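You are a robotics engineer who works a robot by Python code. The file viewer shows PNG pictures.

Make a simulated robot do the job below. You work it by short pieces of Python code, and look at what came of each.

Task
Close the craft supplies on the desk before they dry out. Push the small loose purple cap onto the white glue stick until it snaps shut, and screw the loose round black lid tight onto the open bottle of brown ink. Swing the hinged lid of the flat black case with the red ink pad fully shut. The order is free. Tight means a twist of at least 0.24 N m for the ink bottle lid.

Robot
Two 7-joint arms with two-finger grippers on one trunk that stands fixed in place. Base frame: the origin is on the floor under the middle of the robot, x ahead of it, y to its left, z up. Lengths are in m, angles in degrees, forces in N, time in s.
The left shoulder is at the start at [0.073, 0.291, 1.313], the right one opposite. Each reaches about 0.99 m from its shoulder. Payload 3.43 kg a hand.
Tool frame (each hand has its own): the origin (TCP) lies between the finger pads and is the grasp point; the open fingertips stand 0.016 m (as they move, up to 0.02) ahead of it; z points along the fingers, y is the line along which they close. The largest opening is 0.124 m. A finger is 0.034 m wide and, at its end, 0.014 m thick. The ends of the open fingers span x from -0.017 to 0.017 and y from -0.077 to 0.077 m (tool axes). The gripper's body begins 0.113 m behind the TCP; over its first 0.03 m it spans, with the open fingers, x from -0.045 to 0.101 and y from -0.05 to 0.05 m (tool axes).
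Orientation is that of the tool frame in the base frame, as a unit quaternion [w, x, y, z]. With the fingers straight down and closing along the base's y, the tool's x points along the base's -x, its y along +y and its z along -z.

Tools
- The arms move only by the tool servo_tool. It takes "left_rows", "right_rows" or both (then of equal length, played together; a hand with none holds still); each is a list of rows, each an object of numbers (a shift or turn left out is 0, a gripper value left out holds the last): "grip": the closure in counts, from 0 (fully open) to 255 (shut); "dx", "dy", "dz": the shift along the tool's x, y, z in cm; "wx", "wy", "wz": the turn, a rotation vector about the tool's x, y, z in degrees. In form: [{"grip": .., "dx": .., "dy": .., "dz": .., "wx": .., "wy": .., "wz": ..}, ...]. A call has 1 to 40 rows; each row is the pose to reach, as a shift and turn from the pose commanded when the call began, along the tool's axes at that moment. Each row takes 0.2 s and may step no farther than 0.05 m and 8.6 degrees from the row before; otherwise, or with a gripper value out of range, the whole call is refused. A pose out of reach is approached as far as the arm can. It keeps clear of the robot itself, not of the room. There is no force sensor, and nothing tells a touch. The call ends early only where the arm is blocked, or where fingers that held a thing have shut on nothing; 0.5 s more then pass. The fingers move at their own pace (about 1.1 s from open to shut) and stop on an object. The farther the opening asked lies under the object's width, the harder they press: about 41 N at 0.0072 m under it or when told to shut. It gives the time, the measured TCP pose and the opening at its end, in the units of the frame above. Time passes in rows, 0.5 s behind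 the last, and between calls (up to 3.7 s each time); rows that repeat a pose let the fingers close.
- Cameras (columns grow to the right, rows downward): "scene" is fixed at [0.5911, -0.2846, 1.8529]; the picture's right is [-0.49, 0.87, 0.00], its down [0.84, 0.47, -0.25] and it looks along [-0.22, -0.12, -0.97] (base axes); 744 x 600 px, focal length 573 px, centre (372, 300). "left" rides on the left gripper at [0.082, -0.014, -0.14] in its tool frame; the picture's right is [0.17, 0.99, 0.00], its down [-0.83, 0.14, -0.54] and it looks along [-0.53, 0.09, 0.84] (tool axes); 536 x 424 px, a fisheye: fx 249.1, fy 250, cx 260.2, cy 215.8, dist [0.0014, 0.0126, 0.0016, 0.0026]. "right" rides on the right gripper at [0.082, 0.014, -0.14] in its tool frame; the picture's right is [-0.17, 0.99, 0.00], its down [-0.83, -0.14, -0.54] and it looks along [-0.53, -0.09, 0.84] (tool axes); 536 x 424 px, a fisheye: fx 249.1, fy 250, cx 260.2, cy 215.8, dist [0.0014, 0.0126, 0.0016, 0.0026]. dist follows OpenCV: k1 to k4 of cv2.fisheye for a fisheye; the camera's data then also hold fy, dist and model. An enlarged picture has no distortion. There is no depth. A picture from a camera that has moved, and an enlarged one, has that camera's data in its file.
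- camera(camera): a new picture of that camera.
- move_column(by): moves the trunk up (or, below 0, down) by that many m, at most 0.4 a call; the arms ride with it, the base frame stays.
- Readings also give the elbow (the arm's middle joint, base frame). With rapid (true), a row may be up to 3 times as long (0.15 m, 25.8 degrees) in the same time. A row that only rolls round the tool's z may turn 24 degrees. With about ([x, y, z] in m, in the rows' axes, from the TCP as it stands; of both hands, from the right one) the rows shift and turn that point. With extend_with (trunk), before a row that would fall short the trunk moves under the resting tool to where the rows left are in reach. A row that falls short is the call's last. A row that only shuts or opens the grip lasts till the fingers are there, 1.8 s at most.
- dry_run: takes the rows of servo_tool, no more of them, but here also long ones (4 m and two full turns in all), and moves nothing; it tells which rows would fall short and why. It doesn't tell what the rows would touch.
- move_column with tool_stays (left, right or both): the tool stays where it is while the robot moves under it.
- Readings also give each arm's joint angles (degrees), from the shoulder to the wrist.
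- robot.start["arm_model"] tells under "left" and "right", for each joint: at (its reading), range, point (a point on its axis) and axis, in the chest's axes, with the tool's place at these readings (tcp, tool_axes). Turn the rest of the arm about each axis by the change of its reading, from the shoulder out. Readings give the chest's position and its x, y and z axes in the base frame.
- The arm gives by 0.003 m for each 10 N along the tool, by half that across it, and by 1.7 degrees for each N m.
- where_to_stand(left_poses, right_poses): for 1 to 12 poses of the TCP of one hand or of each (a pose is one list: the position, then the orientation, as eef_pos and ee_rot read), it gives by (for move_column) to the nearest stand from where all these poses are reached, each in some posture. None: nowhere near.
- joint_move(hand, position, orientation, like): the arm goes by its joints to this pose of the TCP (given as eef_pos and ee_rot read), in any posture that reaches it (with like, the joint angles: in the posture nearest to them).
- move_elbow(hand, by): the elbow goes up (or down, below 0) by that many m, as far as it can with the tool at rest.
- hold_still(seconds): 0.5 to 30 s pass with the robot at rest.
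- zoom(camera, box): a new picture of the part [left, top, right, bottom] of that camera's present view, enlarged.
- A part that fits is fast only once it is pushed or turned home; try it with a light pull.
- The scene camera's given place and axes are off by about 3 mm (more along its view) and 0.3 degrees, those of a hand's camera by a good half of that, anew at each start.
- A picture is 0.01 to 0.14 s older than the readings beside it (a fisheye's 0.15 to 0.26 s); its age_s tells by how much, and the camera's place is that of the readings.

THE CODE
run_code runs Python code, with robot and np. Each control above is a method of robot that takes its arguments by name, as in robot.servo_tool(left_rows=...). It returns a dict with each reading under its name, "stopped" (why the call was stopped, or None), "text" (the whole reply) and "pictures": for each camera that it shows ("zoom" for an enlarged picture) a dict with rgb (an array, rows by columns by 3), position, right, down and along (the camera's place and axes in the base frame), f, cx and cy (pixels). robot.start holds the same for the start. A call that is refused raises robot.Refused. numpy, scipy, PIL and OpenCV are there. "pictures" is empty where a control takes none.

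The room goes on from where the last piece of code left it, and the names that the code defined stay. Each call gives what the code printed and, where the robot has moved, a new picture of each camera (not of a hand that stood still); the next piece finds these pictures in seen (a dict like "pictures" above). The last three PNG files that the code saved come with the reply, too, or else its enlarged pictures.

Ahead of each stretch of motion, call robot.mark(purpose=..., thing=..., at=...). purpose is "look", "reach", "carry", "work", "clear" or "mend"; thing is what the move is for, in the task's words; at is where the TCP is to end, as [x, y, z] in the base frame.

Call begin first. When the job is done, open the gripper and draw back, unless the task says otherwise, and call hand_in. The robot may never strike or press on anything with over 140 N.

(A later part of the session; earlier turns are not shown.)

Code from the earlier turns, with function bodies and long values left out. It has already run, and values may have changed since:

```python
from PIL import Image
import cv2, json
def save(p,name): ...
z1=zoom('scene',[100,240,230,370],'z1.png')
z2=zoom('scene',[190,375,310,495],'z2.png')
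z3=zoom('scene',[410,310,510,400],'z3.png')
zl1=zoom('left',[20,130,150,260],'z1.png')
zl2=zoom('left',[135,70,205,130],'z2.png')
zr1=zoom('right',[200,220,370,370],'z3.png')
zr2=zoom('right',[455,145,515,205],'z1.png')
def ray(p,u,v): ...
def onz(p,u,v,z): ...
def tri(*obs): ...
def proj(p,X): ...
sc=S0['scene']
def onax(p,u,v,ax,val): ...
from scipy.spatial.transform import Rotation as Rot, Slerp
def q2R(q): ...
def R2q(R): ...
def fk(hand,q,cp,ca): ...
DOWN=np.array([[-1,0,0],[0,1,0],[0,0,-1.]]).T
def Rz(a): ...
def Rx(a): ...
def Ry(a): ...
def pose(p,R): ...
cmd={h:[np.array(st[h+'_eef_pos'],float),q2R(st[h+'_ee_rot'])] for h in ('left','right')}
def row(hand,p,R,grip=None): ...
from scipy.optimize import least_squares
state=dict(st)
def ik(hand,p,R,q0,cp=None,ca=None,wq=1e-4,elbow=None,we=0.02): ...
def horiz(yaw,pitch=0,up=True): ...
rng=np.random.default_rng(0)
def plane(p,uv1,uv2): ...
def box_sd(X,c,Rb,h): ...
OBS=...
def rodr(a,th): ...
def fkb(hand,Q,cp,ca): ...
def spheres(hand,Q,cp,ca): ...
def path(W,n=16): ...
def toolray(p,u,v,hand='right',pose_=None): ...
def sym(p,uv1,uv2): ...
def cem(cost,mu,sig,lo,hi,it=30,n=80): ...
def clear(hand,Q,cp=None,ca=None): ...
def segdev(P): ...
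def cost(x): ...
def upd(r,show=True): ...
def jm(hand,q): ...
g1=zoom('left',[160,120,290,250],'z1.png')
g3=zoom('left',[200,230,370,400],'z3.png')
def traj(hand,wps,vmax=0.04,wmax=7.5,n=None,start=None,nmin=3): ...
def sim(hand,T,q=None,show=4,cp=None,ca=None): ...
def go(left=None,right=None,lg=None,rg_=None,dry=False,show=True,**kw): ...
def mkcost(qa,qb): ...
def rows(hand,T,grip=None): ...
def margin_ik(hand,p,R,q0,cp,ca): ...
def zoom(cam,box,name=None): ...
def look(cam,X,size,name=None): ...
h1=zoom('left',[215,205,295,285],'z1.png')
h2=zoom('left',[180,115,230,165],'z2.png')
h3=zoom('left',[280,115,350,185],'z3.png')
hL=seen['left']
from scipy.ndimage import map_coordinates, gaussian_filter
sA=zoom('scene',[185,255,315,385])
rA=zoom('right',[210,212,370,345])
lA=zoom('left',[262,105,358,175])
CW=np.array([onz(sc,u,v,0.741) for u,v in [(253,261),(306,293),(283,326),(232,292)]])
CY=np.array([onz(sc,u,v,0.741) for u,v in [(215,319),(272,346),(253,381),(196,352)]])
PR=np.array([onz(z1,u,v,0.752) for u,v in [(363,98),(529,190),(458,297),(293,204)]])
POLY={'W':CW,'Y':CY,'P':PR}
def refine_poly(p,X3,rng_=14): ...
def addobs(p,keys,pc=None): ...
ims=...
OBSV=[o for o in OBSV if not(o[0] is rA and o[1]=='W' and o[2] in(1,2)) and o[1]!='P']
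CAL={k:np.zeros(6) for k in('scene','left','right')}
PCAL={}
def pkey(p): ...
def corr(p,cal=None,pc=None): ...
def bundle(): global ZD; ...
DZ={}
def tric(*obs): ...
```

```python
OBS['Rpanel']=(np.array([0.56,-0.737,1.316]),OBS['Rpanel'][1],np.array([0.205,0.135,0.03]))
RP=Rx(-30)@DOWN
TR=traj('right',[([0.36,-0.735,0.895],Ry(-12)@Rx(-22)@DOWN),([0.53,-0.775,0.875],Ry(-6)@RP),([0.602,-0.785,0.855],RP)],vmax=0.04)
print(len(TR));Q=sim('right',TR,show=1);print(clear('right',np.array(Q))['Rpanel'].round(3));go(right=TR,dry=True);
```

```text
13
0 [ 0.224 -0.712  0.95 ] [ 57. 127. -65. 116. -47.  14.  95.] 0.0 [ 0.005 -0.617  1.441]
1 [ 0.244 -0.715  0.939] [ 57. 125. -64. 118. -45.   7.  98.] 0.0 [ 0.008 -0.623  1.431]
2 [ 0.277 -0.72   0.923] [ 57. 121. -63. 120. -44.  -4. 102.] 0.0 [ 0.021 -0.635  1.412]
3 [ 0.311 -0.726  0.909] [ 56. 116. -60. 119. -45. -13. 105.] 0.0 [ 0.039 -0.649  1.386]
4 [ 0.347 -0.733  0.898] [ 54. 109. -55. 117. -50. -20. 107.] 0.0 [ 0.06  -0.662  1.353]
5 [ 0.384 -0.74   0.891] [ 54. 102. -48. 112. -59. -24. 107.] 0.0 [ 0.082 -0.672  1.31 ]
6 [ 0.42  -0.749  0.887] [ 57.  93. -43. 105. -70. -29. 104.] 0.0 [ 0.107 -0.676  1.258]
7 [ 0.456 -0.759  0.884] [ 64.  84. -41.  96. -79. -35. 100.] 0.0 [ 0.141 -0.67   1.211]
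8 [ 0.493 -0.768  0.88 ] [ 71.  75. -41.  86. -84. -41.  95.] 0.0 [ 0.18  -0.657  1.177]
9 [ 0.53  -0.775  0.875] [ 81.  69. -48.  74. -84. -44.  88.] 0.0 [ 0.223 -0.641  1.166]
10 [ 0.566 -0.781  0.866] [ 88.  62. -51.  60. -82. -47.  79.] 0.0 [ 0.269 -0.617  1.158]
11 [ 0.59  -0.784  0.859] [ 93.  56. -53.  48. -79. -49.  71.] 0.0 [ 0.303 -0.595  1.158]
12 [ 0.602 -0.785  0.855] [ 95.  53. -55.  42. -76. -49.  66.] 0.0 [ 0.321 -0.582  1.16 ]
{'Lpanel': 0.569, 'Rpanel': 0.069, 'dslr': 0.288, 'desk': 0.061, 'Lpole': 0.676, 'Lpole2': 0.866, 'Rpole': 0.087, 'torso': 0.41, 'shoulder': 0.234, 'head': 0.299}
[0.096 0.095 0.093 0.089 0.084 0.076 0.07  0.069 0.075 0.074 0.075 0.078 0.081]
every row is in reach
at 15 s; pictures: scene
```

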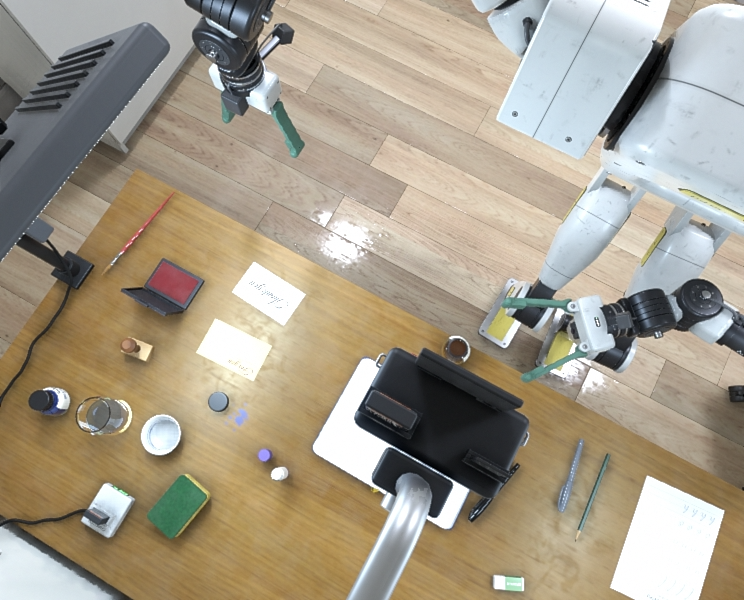

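```python
TR=traj('right',[([0.33,-0.73,0.89],Ry(-14)@Rx(-22)@DOWN),([0.46,-0.762,0.875],Ry(-12)@RP)],vmax=0.04)
Q=sim('right',TR,show=2)
for (p,R),q in list(zip(TR,Q))[-4:]:
    for ez in (1.3,1.36,1.42):
        e0=fk('right',q,np.array(state['chest position']),state['chest axes'])[0][3].copy();e0[2]=ez
        q2,e,P=ik('right',p,R,q,wq=1e-6,elbow=e0);print(p.round(3),q2.round(0),P[3].round(3),clear('right',q2)['Rpanel'].round(3))
r=go(right=TR,rg_=255,dry=True)
if 'every row' in r['text']:
    robot.mark(purpose='reach',thing='hinged lid of the flat black case with the red ink pad',at=[0.601,-0.785,0.818])
    go(right=TR,rg_=255)
```

```text
0 [ 0.221 -0.712  0.95 ] [ 57. 127. -65. 116. -46.  14.  95.] 0.0 [ 0.003 -0.616  1.442]
2 [ 0.259 -0.717  0.922] [ 59. 123. -68. 121. -41.  -3. 100.] 0.0 [ 0.007 -0.629  1.419]
4 [ 0.321 -0.728  0.892] [ 58. 113. -64. 121. -42. -22. 105.] 0.0 [ 0.04  -0.656  1.368]
6 [ 0.39  -0.743  0.88 ] [ 58.  99. -53. 112. -58. -31. 107.] 0.0 [ 0.085 -0.674  1.292]
8 [ 0.448 -0.759  0.875] [ 64.  87. -47. 100. -71. -37. 103.] 0.0 [ 0.128 -0.673  1.226]
9 [ 0.46  -0.762  0.875] [ 66.  84. -46.  97. -73. -37. 101.] 0.0 [ 0.138 -0.671  1.214]
{'Lpanel': 0.617, 'Rpanel': 0.078, 'dslr': 0.338, 'desk': 0.081, 'Lpole': 0.744, 'Lpole2': 0.928, 'Rpole': 0.136, 'torso': 0.41, 'shoulder': 0.226, 'head': 0.299}
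[ 0.39  -0.743  0.88 ] [ 53. 100. -49. 112. -57. -31. 108.] [ 0.088 -0.674  1.298] [0.091]
[ 0.39  -0.743  0.88 ] [ 30. 106. -33. 113. -49. -28. 111.] [ 0.113 -0.666  1.336] [0.086]
[ 0.39  -0.743  0.88 ] [ 19. 111. -29. 113. -43. -26. 114.] [ 0.136 -0.656  1.363] [0.081]
[ 0.425 -0.752  0.876] [ 17.  98. -12. 106. -59. -31. 109.] [ 0.127 -0.672  1.29 ] [0.079]
[ 0.425 -0.752  0.876] [  8. 105. -11. 107. -52. -28. 113.] [ 0.15  -0.664  1.326] [0.072]
[ 0.425 -0.752  0.876] [  4. 111. -13. 108. -46. -25. 116.] [ 0.171 -0.653  1.352] [0.064]
[ 0.448 -0.759  0.875] [ 157.   85. -147.  101.  -65.  -33.  106.] [ 0.139 -0.673  1.258] [0.075]
[ 0.448 -0.759  0.875] [ 157.   85. -147.  101.  -65.  -33.  106.] [ 0.139 -0.673  1.258] [0.075]
[ 0.448 -0.759  0.875] [ 157.   85. -147.  101.  -65.  -33.  106.] [ 0.139 -0.673  1.258] [0.075]
[ 0.46  -0.762  0.875] [ 155.   82. -147.   99.  -64.  -31.  107.] [ 0.157 -0.669  1.268] [0.068]
[ 0.46  -0.762  0.875] [ 155.   82. -147.   99.  -64.  -31.  107.] [ 0.157 -0.669  1.268] [0.068]
[ 0.46  -0.762  0.875] [ 155.   82. -147.   99.  -64.  -31.  107.] [ 0.157 -0.669  1.268] [0.068]
every row is in reach
clock: 17.5
left_eef_pos: [0.2948, -0.1396, 0.8256]
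left_ee_rot: [0.298, 0.641, -0.3, 0.641]
left_width: 0.124
left_joint angles: [40.5, 17.1, -104.0, 103.9, 53.1, -1.7, -172.7]
left_elbow: [0.1431, 0.3766, 0.8794]
right_eef_pos: [0.4592, -0.7625, 0.8747]
right_ee_rot: [0.099, 0.029, 0.961, -0.257]
right_width: 0.0
right_joint angles: [60.3, 83.7, -40.0, 96.8, -74.3, -38.0, 100.7]
right_elbow: [0.1364, -0.6726, 1.2095]
right joints allow a turn about the tool's z of: [70.0, -270.0]
trunk travel left (down, up): [-0.408, 0.183]
chest position: [0.0673, 0.0002, 1.261]
chest axes: [[0.8626, 0.0001, -0.5059], [-0.0001, 1.0, 0.0], [0.5059, 0.0001, 0.8626]]
right err mm [-0.8 -0.5 -0.3] deg [ 0.08  0.16 -0.27]
at 17 s; pictures: scene, right, left
```

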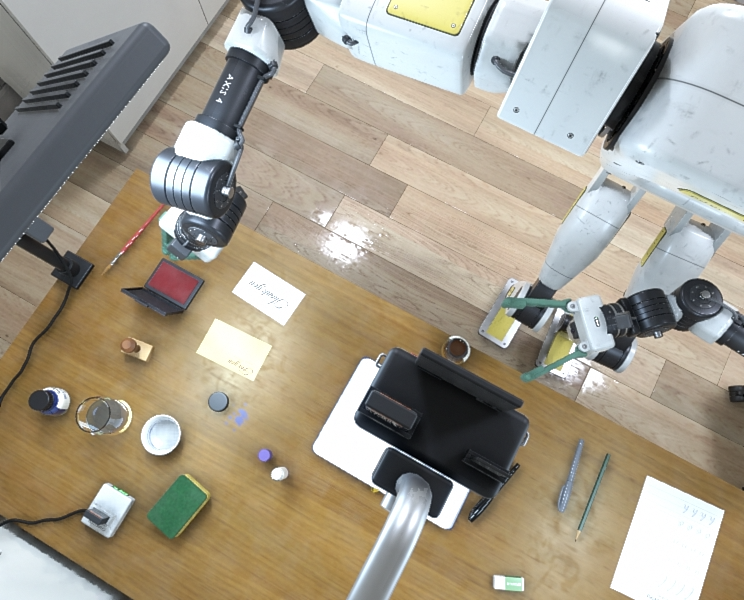

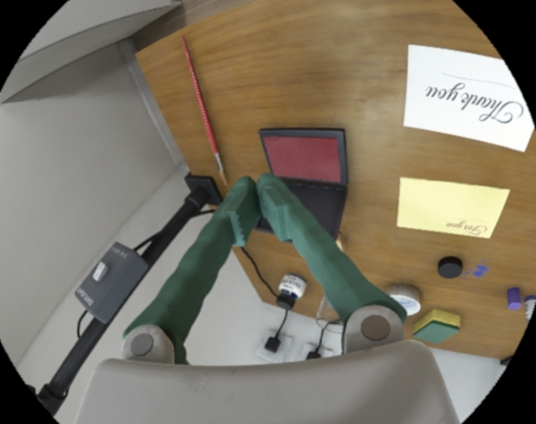

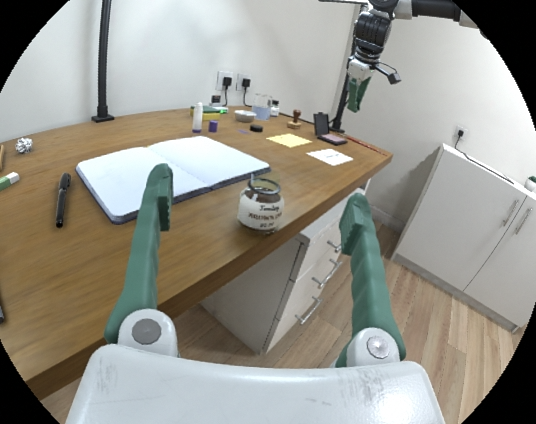

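```python
rB=zoom('right',[385,150,525,260]);rC=zoom('right',[395,35,536,165])
rT=zoom('right',[215,165,305,255],'z2.png')
lT=zoom('left',[320,50,410,140],'z3.png')
ims=[addobs(rB,'Y',corr(rB)),addobs(rC,'W',corr(rC))];Image.fromarray(np.hstack(ims)).save('z1.png')
bundle()
def overlay(p,Xs,name,col=(255,0,0),c=True):
    im=p['rgb'].copy()
    for X in Xs:
        uv=proj(corr(p) if c else p,np.array(X))-.5
        if len(uv)>12: cv2.polylines(im,[np.round(uv*16).astype(np.int32)],True,col,1,cv2.LINE_AA,4)
        else:
            for u in uv: cv2.circle(im,tuple(int(round(v*16)) for v in u),32,col,1,cv2.LINE_AA,4)
    if name: Image.fromarray(im).save(name)
    return im
def tpose(h): return np.array(state[h+'_eef_pos']),q2R(state[h+'_ee_rot'])
p0,R_=tpose('right')
overlay(lT,[[p0+R_@[x,0,z] for x in(-.017,0,.017) for z in (0,0.018)]],'z3.png')
overlay(rT,[[p0+R_@[x,0,z] for x in(-.017,0,.017) for z in (0,0.018)]],'z2.png');
```

```text
scene [-0.28 -0.02  1.98 -0.15  0.09  0.45] [2.61 2.64 2.44 0.13 0.14 0.1 ]
left [ 0.23 -1.29  0.47 -0.04  0.13  0.08] [1.04 0.83 1.1  0.06 0.06 0.07]
right [-0.21  0.11  0.27  0.02 -0.01  0.01] [1.03 0.84 1.18 0.09 0.11 0.1 ]
card z 740.5 1.1 xy sd [0.94 1.23] rms 0.3317622715391152
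[[-0.23  0.08 -0.01 -0.   -0.04  0.  ]
 [ 0.31 -0.1  -0.03  0.01  0.08 -0.02]
 [ 0.02 -0.05  0.04  0.    0.01  0.01]
 [-0.08  0.04  0.01 -0.02 -0.04  0.01]
 [ 0.1   0.2  -0.07 -0.04  0.02  0.  ]
 [-0.17 -0.33  0.06  0.05 -0.03 -0.01]
 [ 0.06  0.11  0.01 -0.01  0.    0.01]]
at 17 s; pictures: z1.png, z3.png, z2.png
```

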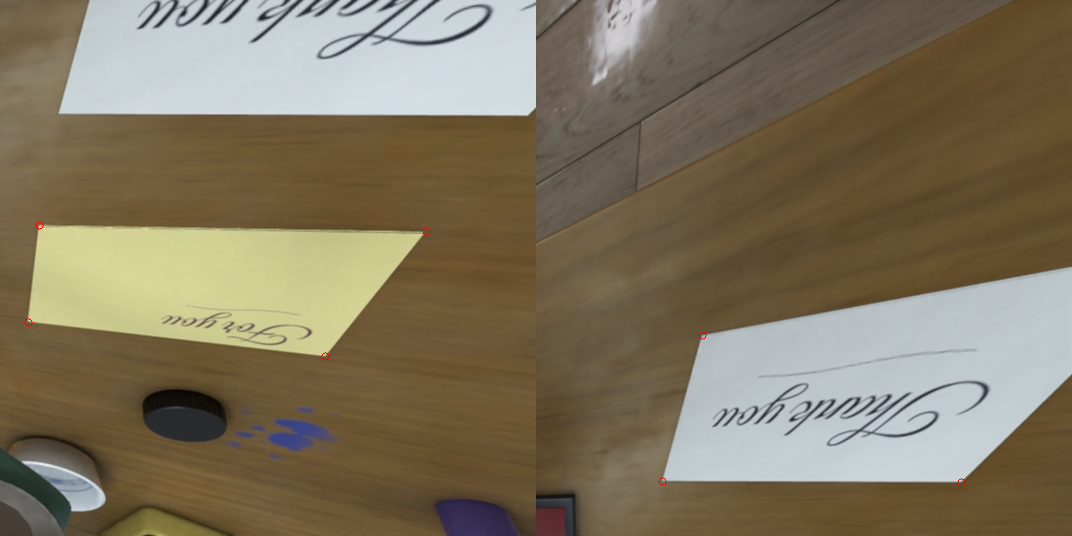

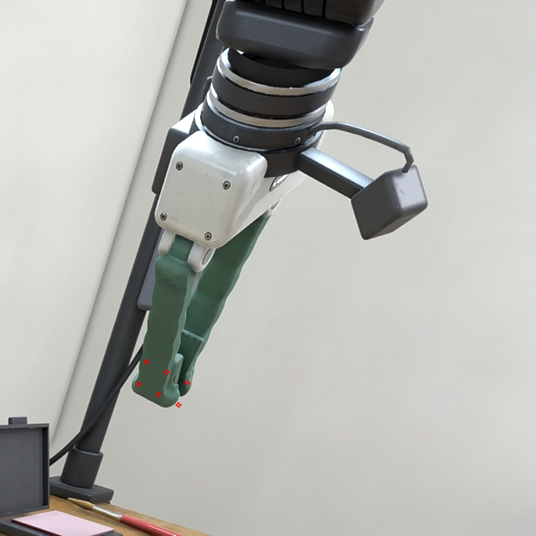

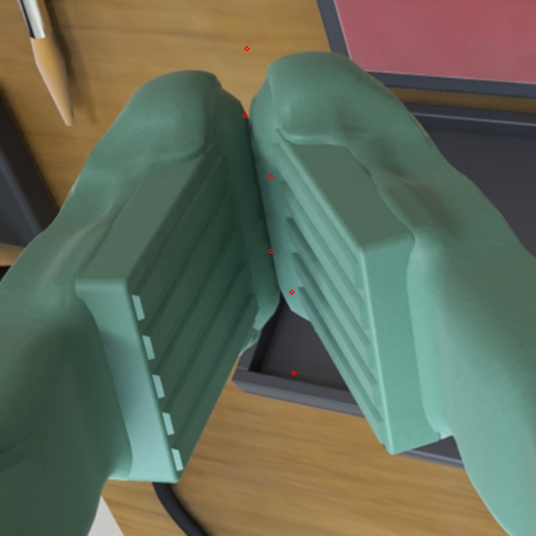

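```python
def arc(th):
    t=np.radians(th);u=np.array([-np.cos(t),np.sin(t)]);n=np.array([np.sin(t),np.cos(t)])
    c=np.array([0.540,0.749])+0.057*u+0.0135*n+[0.011,0.015];return np.array([c[0],-0.785,c[1]])
TR=traj('right',[([0.55,-0.78,0.868],Ry(-4)@RP),([0.594,-0.785,0.857],RP),([0.602,-0.785,0.820],RP)],vmax=0.025)
Q=sim('right',TR,show=0);r=go(right=TR,dry=True)
if 'every row' in r['text']:
    r=go(right=TR,show=False);print(r['right_joint angles'],r['chest position'])
    if not r['stopped']:
        robot.mark(purpose='work',thing='hinged lid of the flat black case with the red ink pad',at=[0.494,-0.785,0.775])
        TR=traj('right',[(arc(t),RP) for t in (90,75,60,45,30,20)],vmax=0.011)
        r=go(right=TR)
        k1=look('left',[0.51,-0.785,0.77],60,'z1.png')
```

```text
{'Lpanel': 0.568, 'Rpanel': 0.073, 'dslr': 0.292, 'desk': 0.026, 'Lpole': 0.674, 'Lpole2': 0.864, 'Rpole': 0.087, 'torso': 0.409, 'shoulder': 0.311, 'head': 0.316}
every row is in reach
right err mm [-1.5 -1.6 -1.1] deg [ 0.2  -0.06 -0.22]
[92.3, 51.6, -55.7, 39.2, -70.0, -47.2, 63.6] [0.0674, 0.0002, 1.2606]
clock: 22.5
left_eef_pos: [0.2948, -0.1397, 0.8255]
left_ee_rot: [0.298, 0.641, -0.3, 0.641]
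left_width: 0.124
left_joint angles: [40.5, 17.1, -104.0, 104.0, 53.1, -1.7, -172.7]
left_elbow: [0.1431, 0.3766, 0.8794]
right_eef_pos: [0.5014, -0.7858, 0.7953]
right_ee_rot: [0.0, 0.002, 0.966, -0.258]
right_width: 0.0
right_joint angles: [75.6, 66.0, -51.3, 66.8, -75.7, -43.5, 81.6]
right_elbow: [0.2246, -0.6308, 1.1397]
right joints allow a turn about the tool's z of: [360.0, -260.0]
trunk travel left (down, up): [-0.408, 0.183]
chest position: [0.0674, 0.0002, 1.2606]
chest axes: [[0.8624, 0.0, -0.5062], [0.0, 1.0, 0.0], [0.5062, 0.0, 0.8624]]
right err mm [-0.7 -0.8 -0.9] deg [ 0.09 -0.06 -0.22]
at 23 s; pictures: scene, right, z1.png
```

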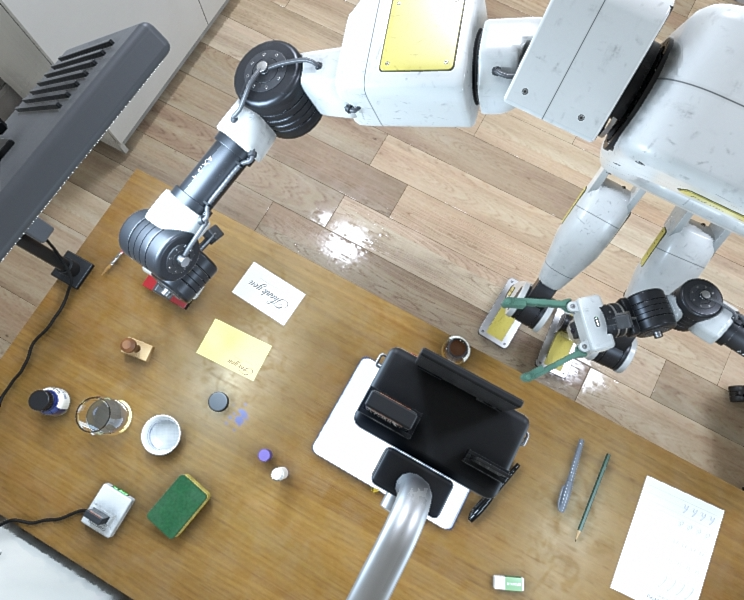

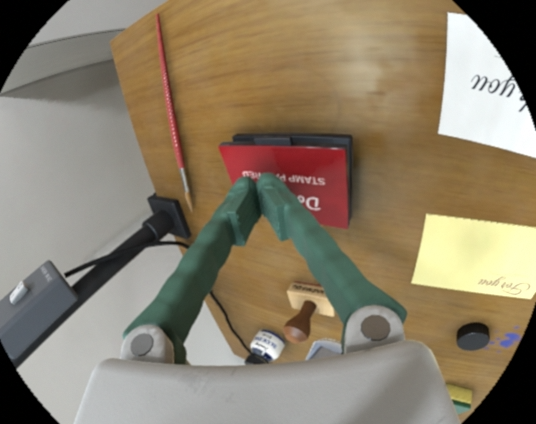

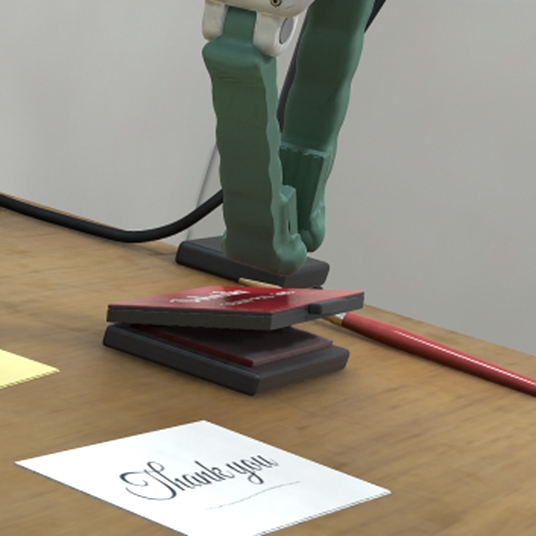

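```python
TR=traj('right',[([0.497,-0.785,0.785],RP),([0.496,-0.785,0.775],RP)],vmax=0.007)
r=go(right=TR,show=False);print(r['right_eef_pos'])
k2=look('left',[0.51,-0.785,0.765],50,'z1.png')
```

```text
right err mm [-1.9  0.  -0.7] deg [ 0.2  -0.14 -0.08]
[0.4941, -0.785, 0.7743]
at 24 s; pictures: scene, right, z1.png
```

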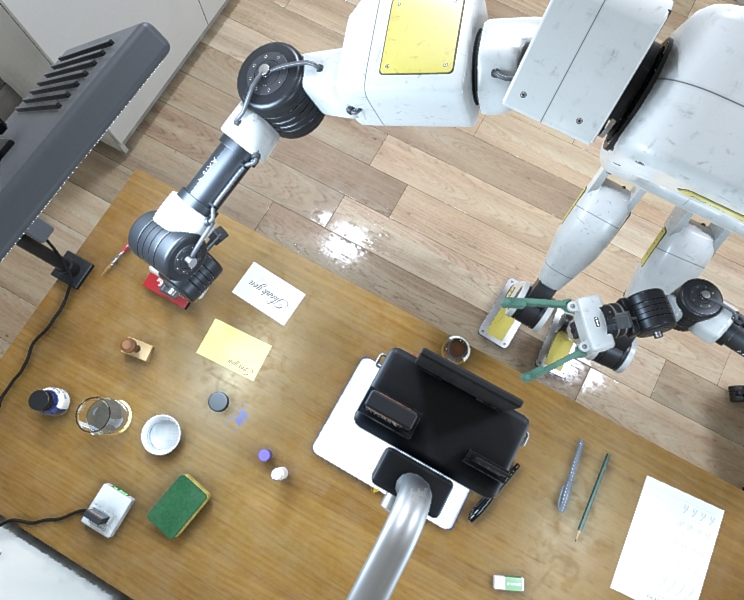

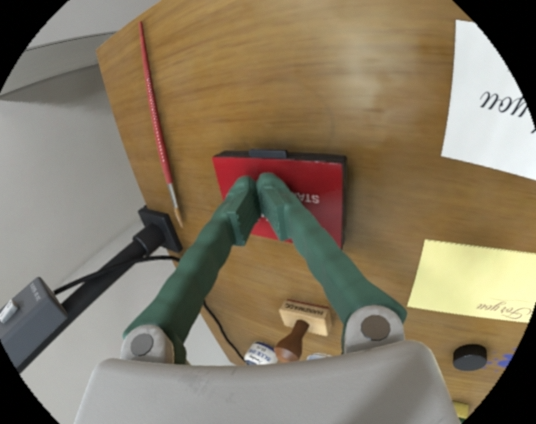

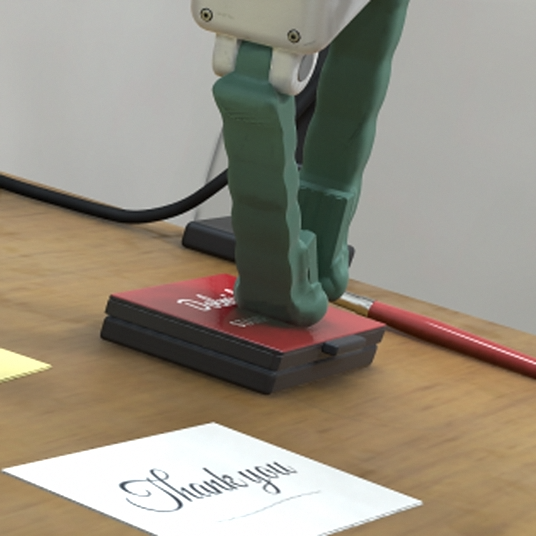

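```python
r=go(right=[(np.array([0.496,-0.785,0.773]),RP),(np.array([0.496,-0.785,0.771]),RP)],show=False);print(r['right_eef_pos'])
k3=look('left',[0.51,-0.785,0.765],50,'z1.png')
```

```text
right err mm [-2.1 -0.1  3. ] deg [ 0.09 -0.25 -0.05]
[0.4939, -0.7851, 0.774]
at 25 s; pictures: scene, left, z1.png
```

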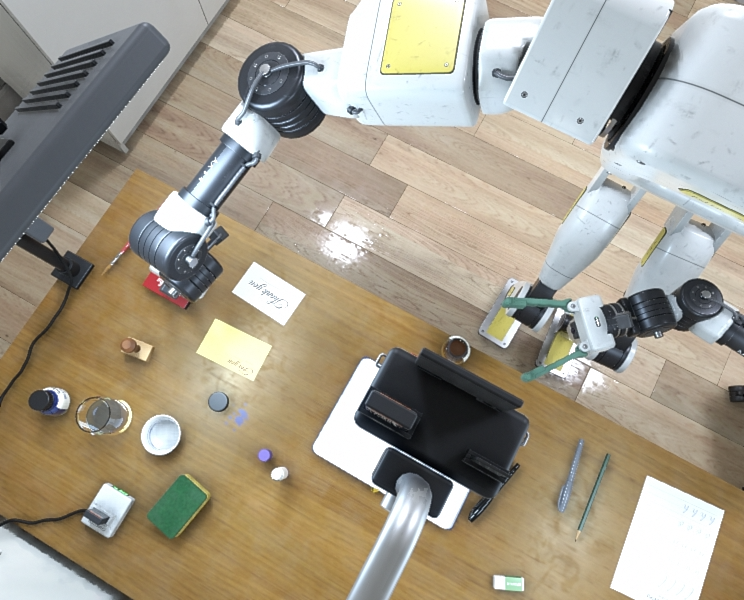

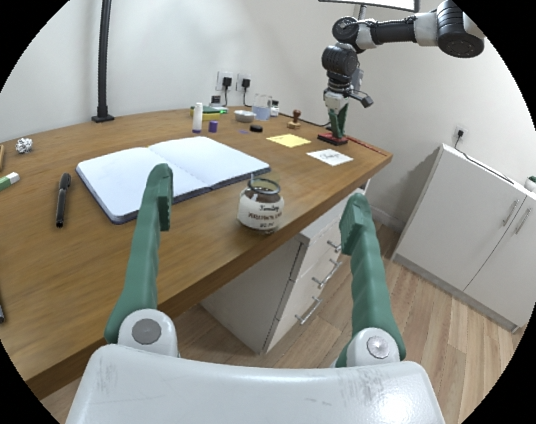

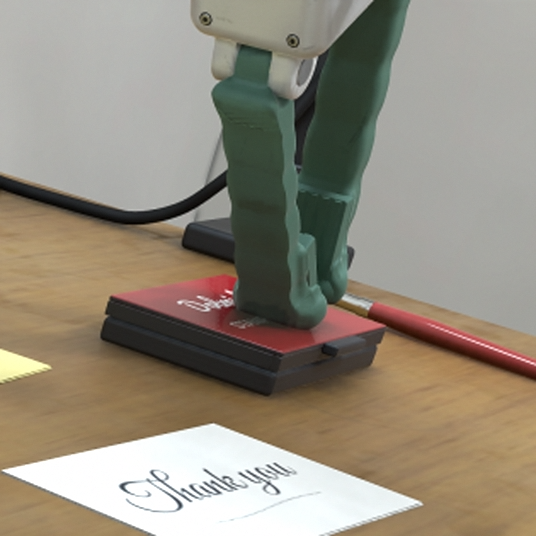

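```python
RC=Rz(74)@DOWN
TR=traj('right',[([0.499,-0.775,0.805],RP),([0.59,-0.63,0.86],Rz(37)@Rx(-14)@DOWN),([0.6975,-0.455,0.845],RC)],vmax=0.035,wmax=7.5)
print(len(TR));Q=sim('right',TR,show=2)
T2=traj('right',[([0.6985,-0.451,0.7665],RC),([0.6985,-0.451,0.85],RC),([0.711,-0.408,0.85],RC),([0.711,-0.408,0.81],RC)],start=TR[-1],vmax=0.04)
sim('right',T2,q=Q[-1],show=1)
g=[255,255]+[150]*(len(TR)-2)
r=go(right=TR+T2,dry=True)
if 'every row' in r['text']:
    robot.mark(purpose='reach',thing='small loose purple cap',at=[0.6985,-0.451,0.7665])
    r=go(right=TR,rg_=g)
    k4=look('left',[0.51,-0.785,0.755],50,'z1.png')
    c1=look('right',[0.703,-0.44,0.775],110,'z2.png')
    c2=look('left',[0.705,-0.43,0.80],60,'z3.png')
```

```text
15
0 [ 0.496 -0.783  0.782] [ 74.  66. -52.  67. -74. -44.  81.] 0.0 [ 0.223 -0.631  1.135]
2 [ 0.51  -0.752  0.825] [ 78.  66. -50.  73. -84. -43.  86.] 0.0 [ 0.228 -0.633  1.148]
4 [ 0.541 -0.704  0.847] [ 86.  67. -57.  78. -84. -35.  78.] 0.0 [ 0.237 -0.634  1.168]
6 [ 0.573 -0.657  0.858] [ 91.  65. -60.  78. -84. -28.  67.] 0.0 [ 0.255 -0.627  1.175]
8 [ 0.608 -0.6    0.86 ] [ 99.  60. -67.  73. -84. -21.  56.] 0.0 [ 0.293 -0.607  1.182]
10 [ 0.644 -0.542  0.858] [105.  51. -75.  65. -84. -15.  46.] 0.0 [ 0.342 -0.571  1.191]
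12 [ 0.68  -0.484  0.851] [110.  40. -82.  51. -84.  -8.  32.] 0.0 [ 0.395 -0.512  1.199]
14 [ 0.698 -0.455  0.845] [111.  32. -85.  40. -84.  -5.  23.] 0.0 [ 0.423 -0.467  1.201]
{'Lpanel': 0.51, 'Rpanel': 0.101, 'dslr': 0.158, 'desk': -0.012, 'Lpole': 0.616, 'Lpole2': 0.808, 'Rpole': 0.097, 'torso': 0.355, 'shoulder': 0.355, 'head': 0.268}
0 [ 0.698 -0.455  0.833] [110.  31. -86.  39. -83.  -5.  23.] 0.0 [ 0.424 -0.464  1.195]
1 [ 0.698 -0.453  0.81 ] [109.  30. -86.  36. -80.  -4.  21.] 0.0 [ 0.426 -0.455  1.183]
2 [ 0.698 -0.452  0.775] [106.  27. -88.  30. -77.  -2.  19.] 0.0 [ 0.43  -0.437  1.165]
3 [ 0.698 -0.451  0.794] [107.  29. -87.  34. -79.  -3.  20.] 0.0 [ 0.428 -0.447  1.175]
4 [ 0.698 -0.451  0.829] [110.  31. -86.  38. -82.  -4.  23.] 0.0 [ 0.425 -0.461  1.193]
5 [ 0.702 -0.437  0.85 ] [112.  30. -87.  40. -84.  -4.  25.] 0.0 [ 0.429 -0.458  1.206]
6 [ 0.711 -0.408  0.845] [112.  27. -87.  38. -84.  -4.  27.] 0.0 [ 0.438 -0.436  1.203]
7 [ 0.711 -0.408  0.822] [110.  26. -88.  36. -81.  -3.  26.] 0.0 [ 0.439 -0.429  1.191]
8 [ 0.711 -0.408  0.81 ] [109.  25. -88.  34. -80.  -3.  25.] 0.0 [ 0.44  -0.424  1.184]
{'Lpanel': 0.494, 'Rpanel': 0.186, 'dslr': 0.132, 'desk': 0.013, 'Lpole': 0.586, 'Lpole2': 0.785, 'Rpole': 0.39, 'torso': 0.337, 'shoulder': 0.423, 'head': 0.258}
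every row is in reach
clock: 28.2
left_eef_pos: [0.2948, -0.1401, 0.8252]
left_ee_rot: [0.298, 0.641, -0.299, 0.641]
left_width: 0.124
left_joint angles: [40.4, 17.0, -104.0, 103.6, 53.1, -1.5, -172.5]
left_elbow: [0.1414, 0.3739, 0.8797]
right_eef_pos: [0.6965, -0.4554, 0.8446]
right_ee_rot: [0.002, -0.601, 0.799, 0.0]
right_width: 0.0512
right_joint angles: [120.5, 32.8, -113.1, 50.1, -71.8, 14.6, 35.7]
right_elbow: [0.4234, -0.4753, 1.2441]
right joints allow a turn about the tool's z of: [140.0, -220.0]
trunk travel left (down, up): [-0.408, 0.183]
chest position: [0.0676, -0.0002, 1.2632]
chest axes: [[0.8631, 0.0002, -0.505], [-0.0001, 1.0, 0.0001], [0.505, -0.0001, 0.8631]]
right err mm [-1.  -0.4 -0.4] deg [ 0.14 -0.18 -0.1 ]
at 28 s; pictures: scene, right, left, z1.png, z2.png, z3.png
```

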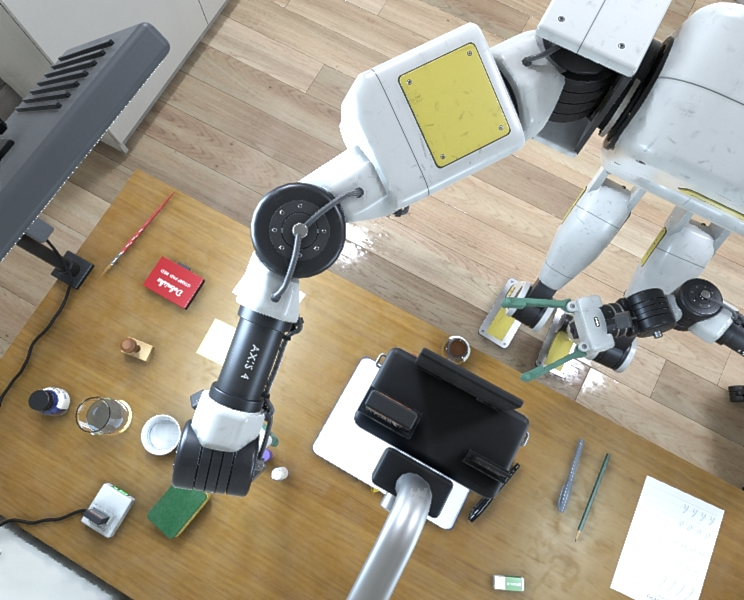

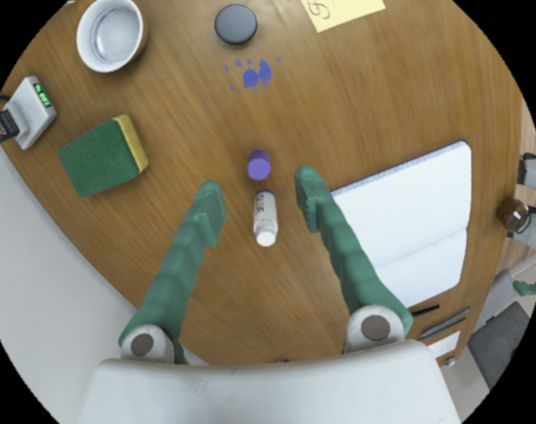

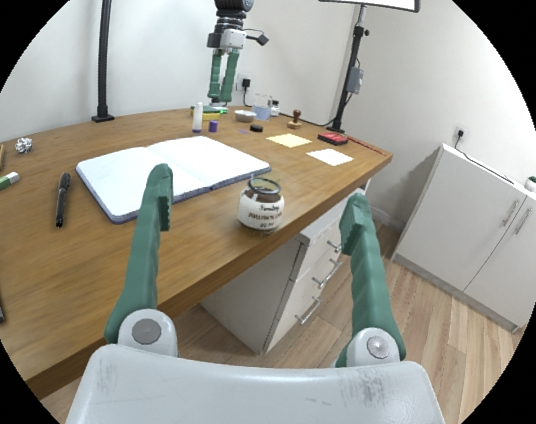

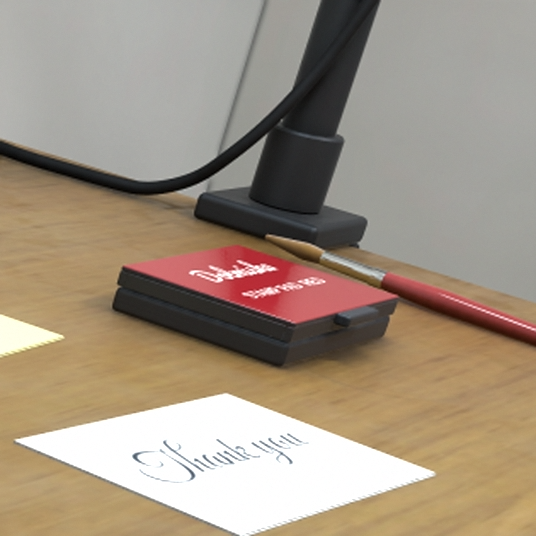

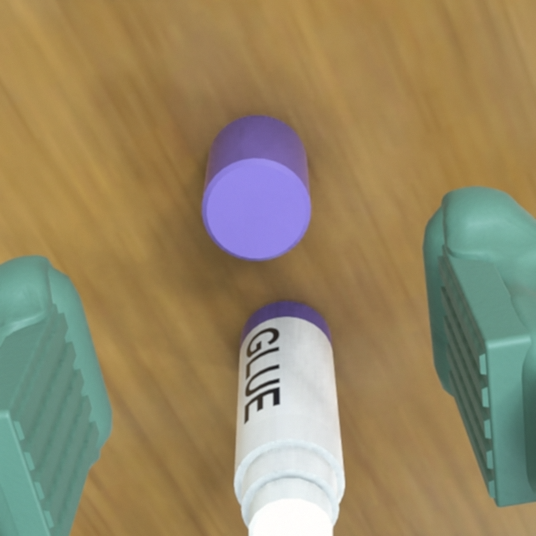

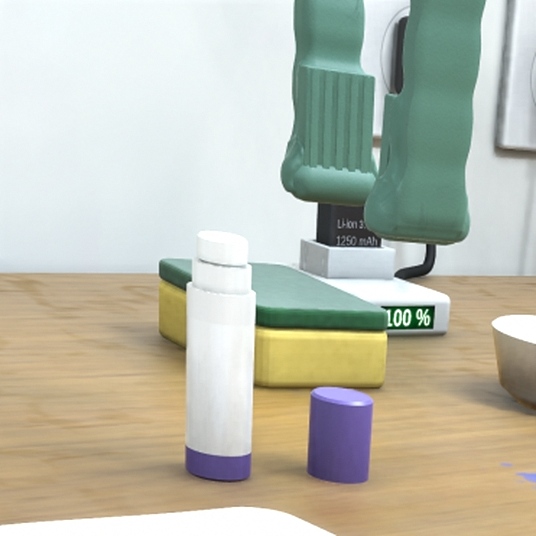

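```python
def circ(x,y,z,r,n=48):
    t=np.linspace(0,2*np.pi,n,endpoint=False);return np.c_[x+r*np.cos(t),y+r*np.sin(t),np.full(n,z)]
def fitc(obs,x0,fixz=None):
    cp=[(corr(p),pts) for p,pts in obs]
    def f(x):
        z=x[2] if fixz is None else fixz;C=circ(x[0],x[1],z,x[3],720);e=[]
        for p,pts in cp:
            uv=proj(p,C).astype(np.float32)
            e+=[cv2.pointPolygonTest(uv,(float(a),float(b_)),True) for a,b_ in pts]
        return np.array(e)
    s=least_squares(f,np.array(x0,float),diff_step=2e-4,x_scale=1e-3);x=s.x
    if fixz is not None: x[2]=fixz
    return x,round(float(np.sqrt(np.mean(s.fun**2))),2)
c3=look('right',[0.711,-0.408,0.785],70,'z1.png')
c4=look('right',[0.655,-0.565,0.75],100,'z2.png')
print('cap top',fitc([(c1,[(202,211),(311,208),(257,260),(256,158)]),(z2,[(413,402),(473,402),(443,371),(443,432)]),(c2,[(311,394),(373,399),(342,388),(342,406)])],[0.6985,-0.451,0.767,0.011]))
print('cap bot',fitc([(c1,[(258,115),(230,123),(285,123)]),(c2,[(338,484),(320,481),(358,483)]),(h2,[(337,416),(318,413),(355,414)])],[0.6985,-0.451,0.74,0.011]))
print('stick purple top',fitc([(c1,[(286,317),(260,323),(315,324)]),(c2,[(218,457),(200,453),(240,456)]),(h2,[(203,394),(185,392),(222,393)])],[0.711,-0.408,0.747,0.0115]))
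M=[circ(0.6985,-0.4508,z,0.011) for z in(0.74,0.767)]+[circ(0.7111,-0.4079,z,r_) for z,r_ in((0.74,.0115),(0.747,.0115),(0.799,.0115),(0.807,.01),(0.815,.0085))]
Image.fromarray(np.hstack([overlay(p,M,None) for p in(c1,c3,c2)])).save('z3.png')
```

```text
cap top (array([ 0.7001, -0.4514,  0.7682,  0.011 ]), 2.84)
cap bot (array([ 0.7007, -0.4511,  0.7397,  0.0107]), 0.71)
stick purple top (array([ 0.7137, -0.4083,  0.7488,  0.0109]), 0.93)
at 28 s; pictures: z1.png, z2.png, z3.png
```

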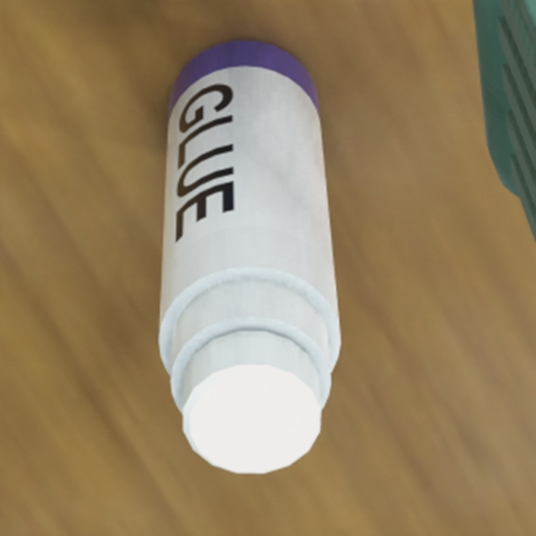

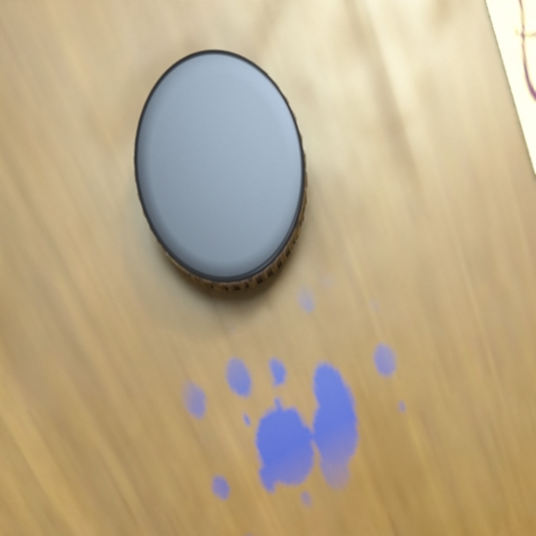

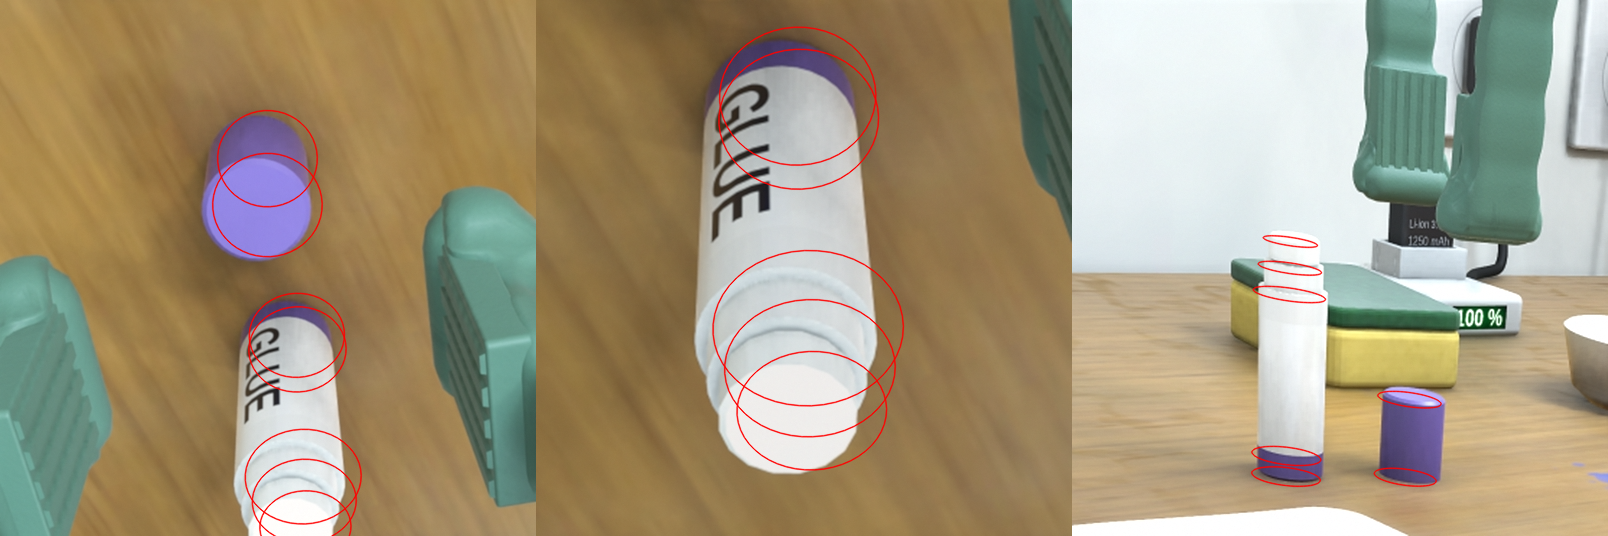

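```python
def blob(p,u,v,r):
    im=p['rgb'].astype(float);f=im[...,2]-im[...,0];y,x=np.mgrid[:f.shape[0],:f.shape[1]]
    m=np.hypot(x-u,y-v)<r;w=np.clip(f-(np.percentile(f[m],10)+f[m].max())/2,0,5)*m
    return np.array([(w*x).sum(),(w*y).sum()])/w.sum()+.5
sd_=[(349,147),(273,212),(254,241),(293,275)];cd_=[(385,360),(238,377),(194,402),(221,488)]
POLY['S']=np.array([onz(z2,u,v,0.74) for u,v in sd_]);DZ['S']=-0.0008
for i in range(4):
    OBSV.append((z2,'S',i,blob(z2,*sd_[i],14)));OBSV.append((c4,'S',i,blob(c4,*cd_[i],25)))
c5=zoom('right',[290,0,400,70]);
EXTRA=[]
def fing(cal):
    q=corr(rT,cal['right'],np.zeros(6));e=[]
    for u,v in ((249,130),(281,290)):
        o,d=toolray(q,u,v,pose_=rT['pose']);e.append((o+d*(0.014-o[2])/d[2])[1]/0.0004)
    return np.array(e)
import inspect
def bundle():
    global ZD
    names=sorted({(o[1],o[2]) for o in OBSV});pk=sorted({pkey(o[0]) for o in OBSV if o[0]['cam']!='scene'});cams=['scene','left','right']
    x0=np.r_[np.concatenate([CAL[c] for c in cams]),741,np.concatenate([POLY[k][i][:2]*1000 for k,i in names]),np.zeros(6*len(pk))]
    pics={id(o[0]):o[0] for o in OBSV}
    def f(x):
        cal=dict(zip(cams,x[:18].reshape(3,6)));pts=dict(zip(names,x[19:19+2*len(names)].reshape(-1,2)));pc=dict(zip(pk,x[19+2*len(names):].reshape(-1,6)))
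        cp={i:corr(p,cal[p['cam']],pc.get(pkey(p),np.zeros(6))) for i,p in pics.items()};e=[]
        for p,k,i,uv in OBSV:
            X=np.r_[pts[(k,i)],x[18]+1000*DZ.get(k,0)]/1000;e.append((proj(cp[id(p)],X)[0]-uv)/0.8)
        e+= [fing(cal),cal['scene']/[3,3,5,.3,.3,.3],cal['left']/[1.7,1.7,2.5,.17,.17,.17],cal['right']/[1.7,1.7,2.5,.17,.17,.17]]+[v/[.4,.4,.4,.06,.06,.06] for v in pc.values()]
        return np.concatenate(e)
    s=least_squares(f,x0,loss='soft_l1',f_scale=2.5);x=s.x;sd=np.sqrt(np.diag(np.linalg.inv(s.jac.T@s.jac)))
    for j,c in enumerate(cams): CAL[c]=x[6*j:6*j+6];print(c,CAL[c].round(2),sd[6*j:6*j+6].round(2))
    ZD=x[18]/1000;print('card z',x[18].round(1),sd[18].round(2),'xy sd',sd[19:21].round(2),'rms',np.sqrt(np.mean(s.fun[:2*len(OBSV)]**2))*.8,fing(CAL))
    for j,(k,i) in enumerate(names): POLY[k][i]=np.r_[x[19+2*j:21+2*j],x[18]+1000*DZ.get(k,0)]/1000
    for j,k in enumerate(pk): PCAL[k]=x[19+2*len(names)+6*j:][:6]
    print(np.array([PCAL[k] for k in pk]).round(2))
bundle()
print('cap top',fitc([(c1,[(202,211),(311,208),(257,260),(256,158)]),(z2,[(413,402),(473,402),(443,371),(443,432)]),(c2,[(311,394),(373,399),(342,388),(342,406)])],[0.6985,-0.451,0.767,0.011]))
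print('cap bot',fitc([(c1,[(258,115),(230,123),(285,123)]),(c2,[(338,484),(320,481),(358,483)]),(h2,[(337,416),(318,413),(355,414)])],[0.6985,-0.451,0.74,0.011]))
print('glue top',fitc([(c3,[(183,420),(321,418),(252,364),(252,474)]),(c2,[(197,235),(248,240),(222,230)]),(h2,[(179,160),(236,165),(207,153)])],[0.712,-0.408,0.816,0.008]))
print('neck top',fitc([(c3,[(171,385),(331,380),(251,317),(200,334),(300,331)]),(c2,[(192,262),(252,269)]),(h2,[(173,186),(240,192)])],[0.712,-0.408,0.808,0.0095]))
print('shoulder',fitc([(c3,[(159,343),(341,338),(250,267),(195,285),(305,283)]),(c2,[(186,285),(257,294)]),(h2,[(167,212),(245,221)])],[0.712,-0.408,0.801,0.011]))
print('lid top',fitc([(c4,[(134,160),(305,170),(213,49),(226,282)]),(z2,[(163,133),(260,133),(211,84),(211,182)])],[0.66,-0.583,0.752,0.019]))
```

```text
scene [-0.31 -0.06  1.87 -0.19  0.12  0.45] [2.59 2.64 1.94 0.13 0.13 0.1 ]
left [-0.56 -1.21  0.8  -0.05  0.16  0.07] [0.92 0.88 1.   0.06 0.06 0.07]
right [ 0.94 -0.02  0.23  0.   -0.03  0.05] [0.42 0.9  0.73 0.08 0.1  0.1 ]
card z 740.4 0.89 xy sd [0.55 0.61] rms 0.28281245830074137 [-0.2673  0.1708]
[[-0.3   0.09 -0.07  0.01 -0.06  0.01]
 [ 0.24 -0.15 -0.01  0.02  0.08 -0.05]
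 [ 0.1  -0.07  0.1   0.    0.04  0.03]
 [-0.08  0.06  0.01 -0.04 -0.04  0.01]
 [ 0.07  0.2  -0.06 -0.05  0.02  0.  ]
 [-0.21 -0.3   0.07  0.06 -0.04 -0.02]
 [-0.01  0.24  0.04 -0.02  0.    0.02]
 [ 0.15 -0.14 -0.05  0.01  0.01  0.01]]
cap top (array([ 0.6993, -0.4508,  0.7678,  0.011 ]), 1.98)
cap bot (array([ 0.6998, -0.4501,  0.7402,  0.0115]), 0.35)
glue top (array([ 0.7124, -0.4085,  0.8159,  0.0079]), 2.25)
neck top (array([ 0.7126, -0.408 ,  0.8082,  0.0094]), 2.74)
shoulder (array([ 0.7124, -0.4082,  0.8006,  0.0109]), 2.89)
lid top (array([ 0.6592, -0.5802,  0.7526,  0.0185]), 0.35)
at 28 s; pictures: 091_zoom.png
```

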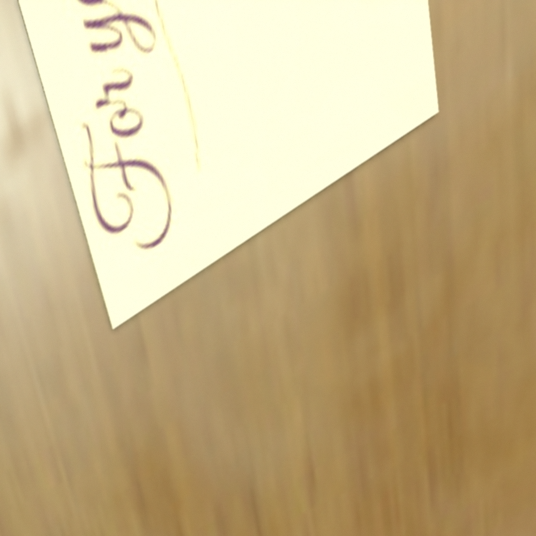

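```python
TR=traj('right',[([0.7000,-0.4512,0.80],RC),([0.7002,-0.4505,0.7670],RC)],vmax=0.02)
r=go(right=TR,show=False);print(r['right_eef_pos'],r['right_joint angles'],r['chest position'])
d1=look('right',[0.6994,-0.4507,0.76],90,'z1.png')
d2=look('left',[0.705,-0.43,0.78],50,'z2.png')
```

```text
right err mm [-1.3 -1.1 -1.6] deg [ 0.09  0.07 -0.1 ]
[0.6989, -0.4516, 0.7654] [112.0, 27.5, -114.2, 39.3, -65.6, 16.3, 33.1] [0.0676, -0.0002, 1.2632]
at 30 s; pictures: scene, right, z1.png, z2.png
```

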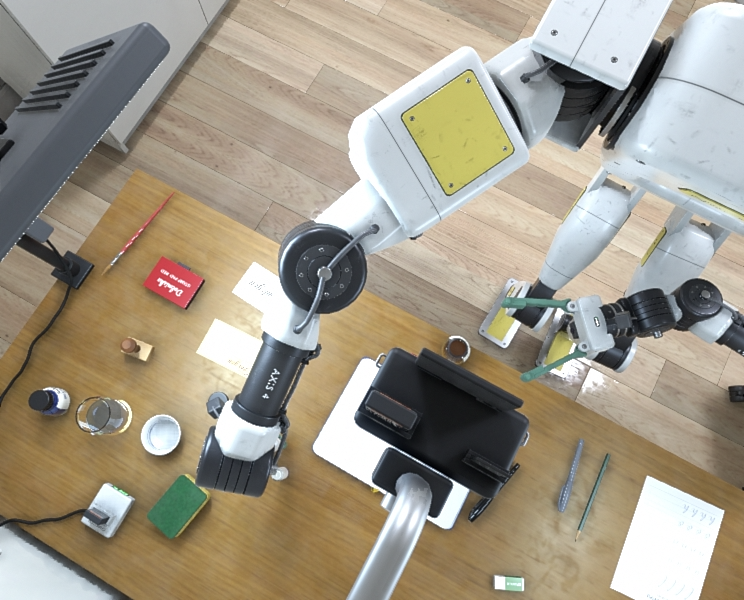

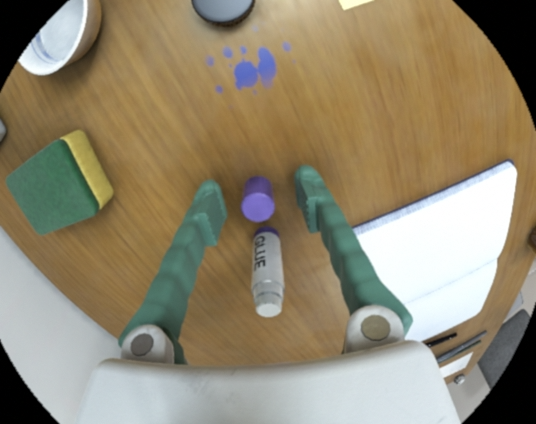

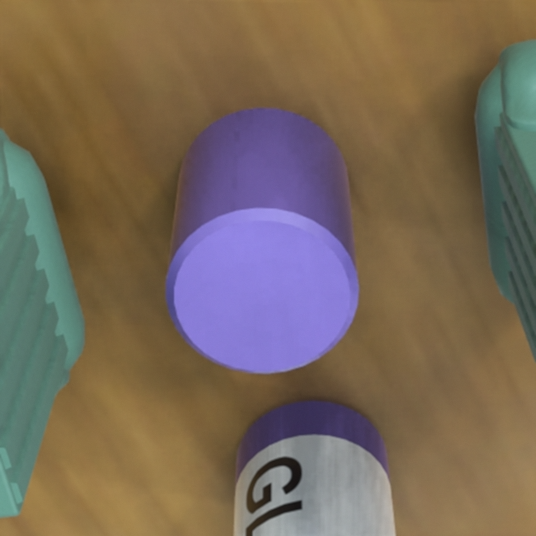

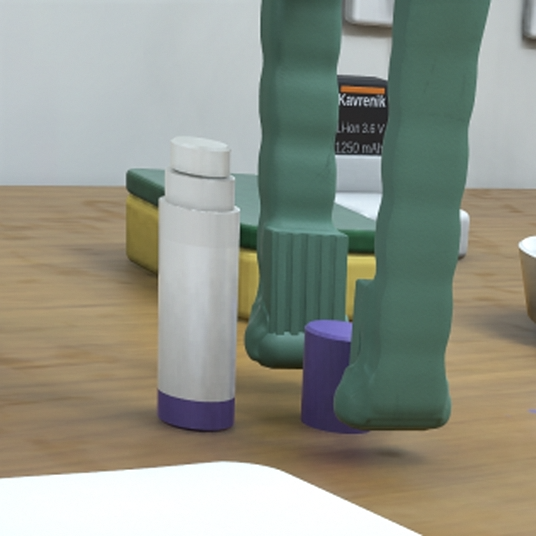

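```python
print('cap',fitc([(d1,[(166,290),(359,290),(262,374),(262,208)])],[0.6994,-0.4507,0.767,0.011],fixz=0.767))
d3=look('right',[0.7124,-0.4082,0.785],110)
r=go(right=[tuple(cmd['right'])],rg_=255,show=False);print(r['right_width'],r['right_eef_pos']);zgrip=r['right_eef_pos'][2]
d4=look('right',[0.6994,-0.4507,0.76],90)
if 0.012<r['right_width']<0.026:
    robot.mark(purpose='carry',thing='small loose purple cap',at=[0.7125,-0.408,0.848])
    TR=traj('right',[([0.7002,-0.4505,0.825],RC),([0.704,-0.438,0.853],RC),([0.7130,-0.4083,0.8490],RC)],vmax=0.02)
    r=go(right=TR,show=False);print(r['right_width'],r['right_eef_pos'],r['right_joint angles'])
    e1=look('right',[0.7124,-0.4082,0.815],110,'z2.png')
    e2=look('left',[0.7124,-0.4082,0.815],42,'z3.png')
Image.fromarray(np.hstack([d3['rgb'],d4['rgb']])).save('z1.png')
```

```text
cap (array([ 0.6984, -0.4516,  0.767 ,  0.0108]), 0.05)
right err mm [-1.2 -1.2 -1.6] deg [ 0.09  0.07 -0.1 ]
0.0217 [0.699, -0.4517, 0.7654]
right err mm [-0.8 -0.7  0.2] deg [-0.07  0.09 -0.1 ]
0.0217 [0.7122, -0.409, 0.8492] [119.5, 27.4, -110.1, 46.5, -74.3, 13.4, 37.1]
at 33 s; pictures: scene, right, z2.png, z3.png, z1.png
```

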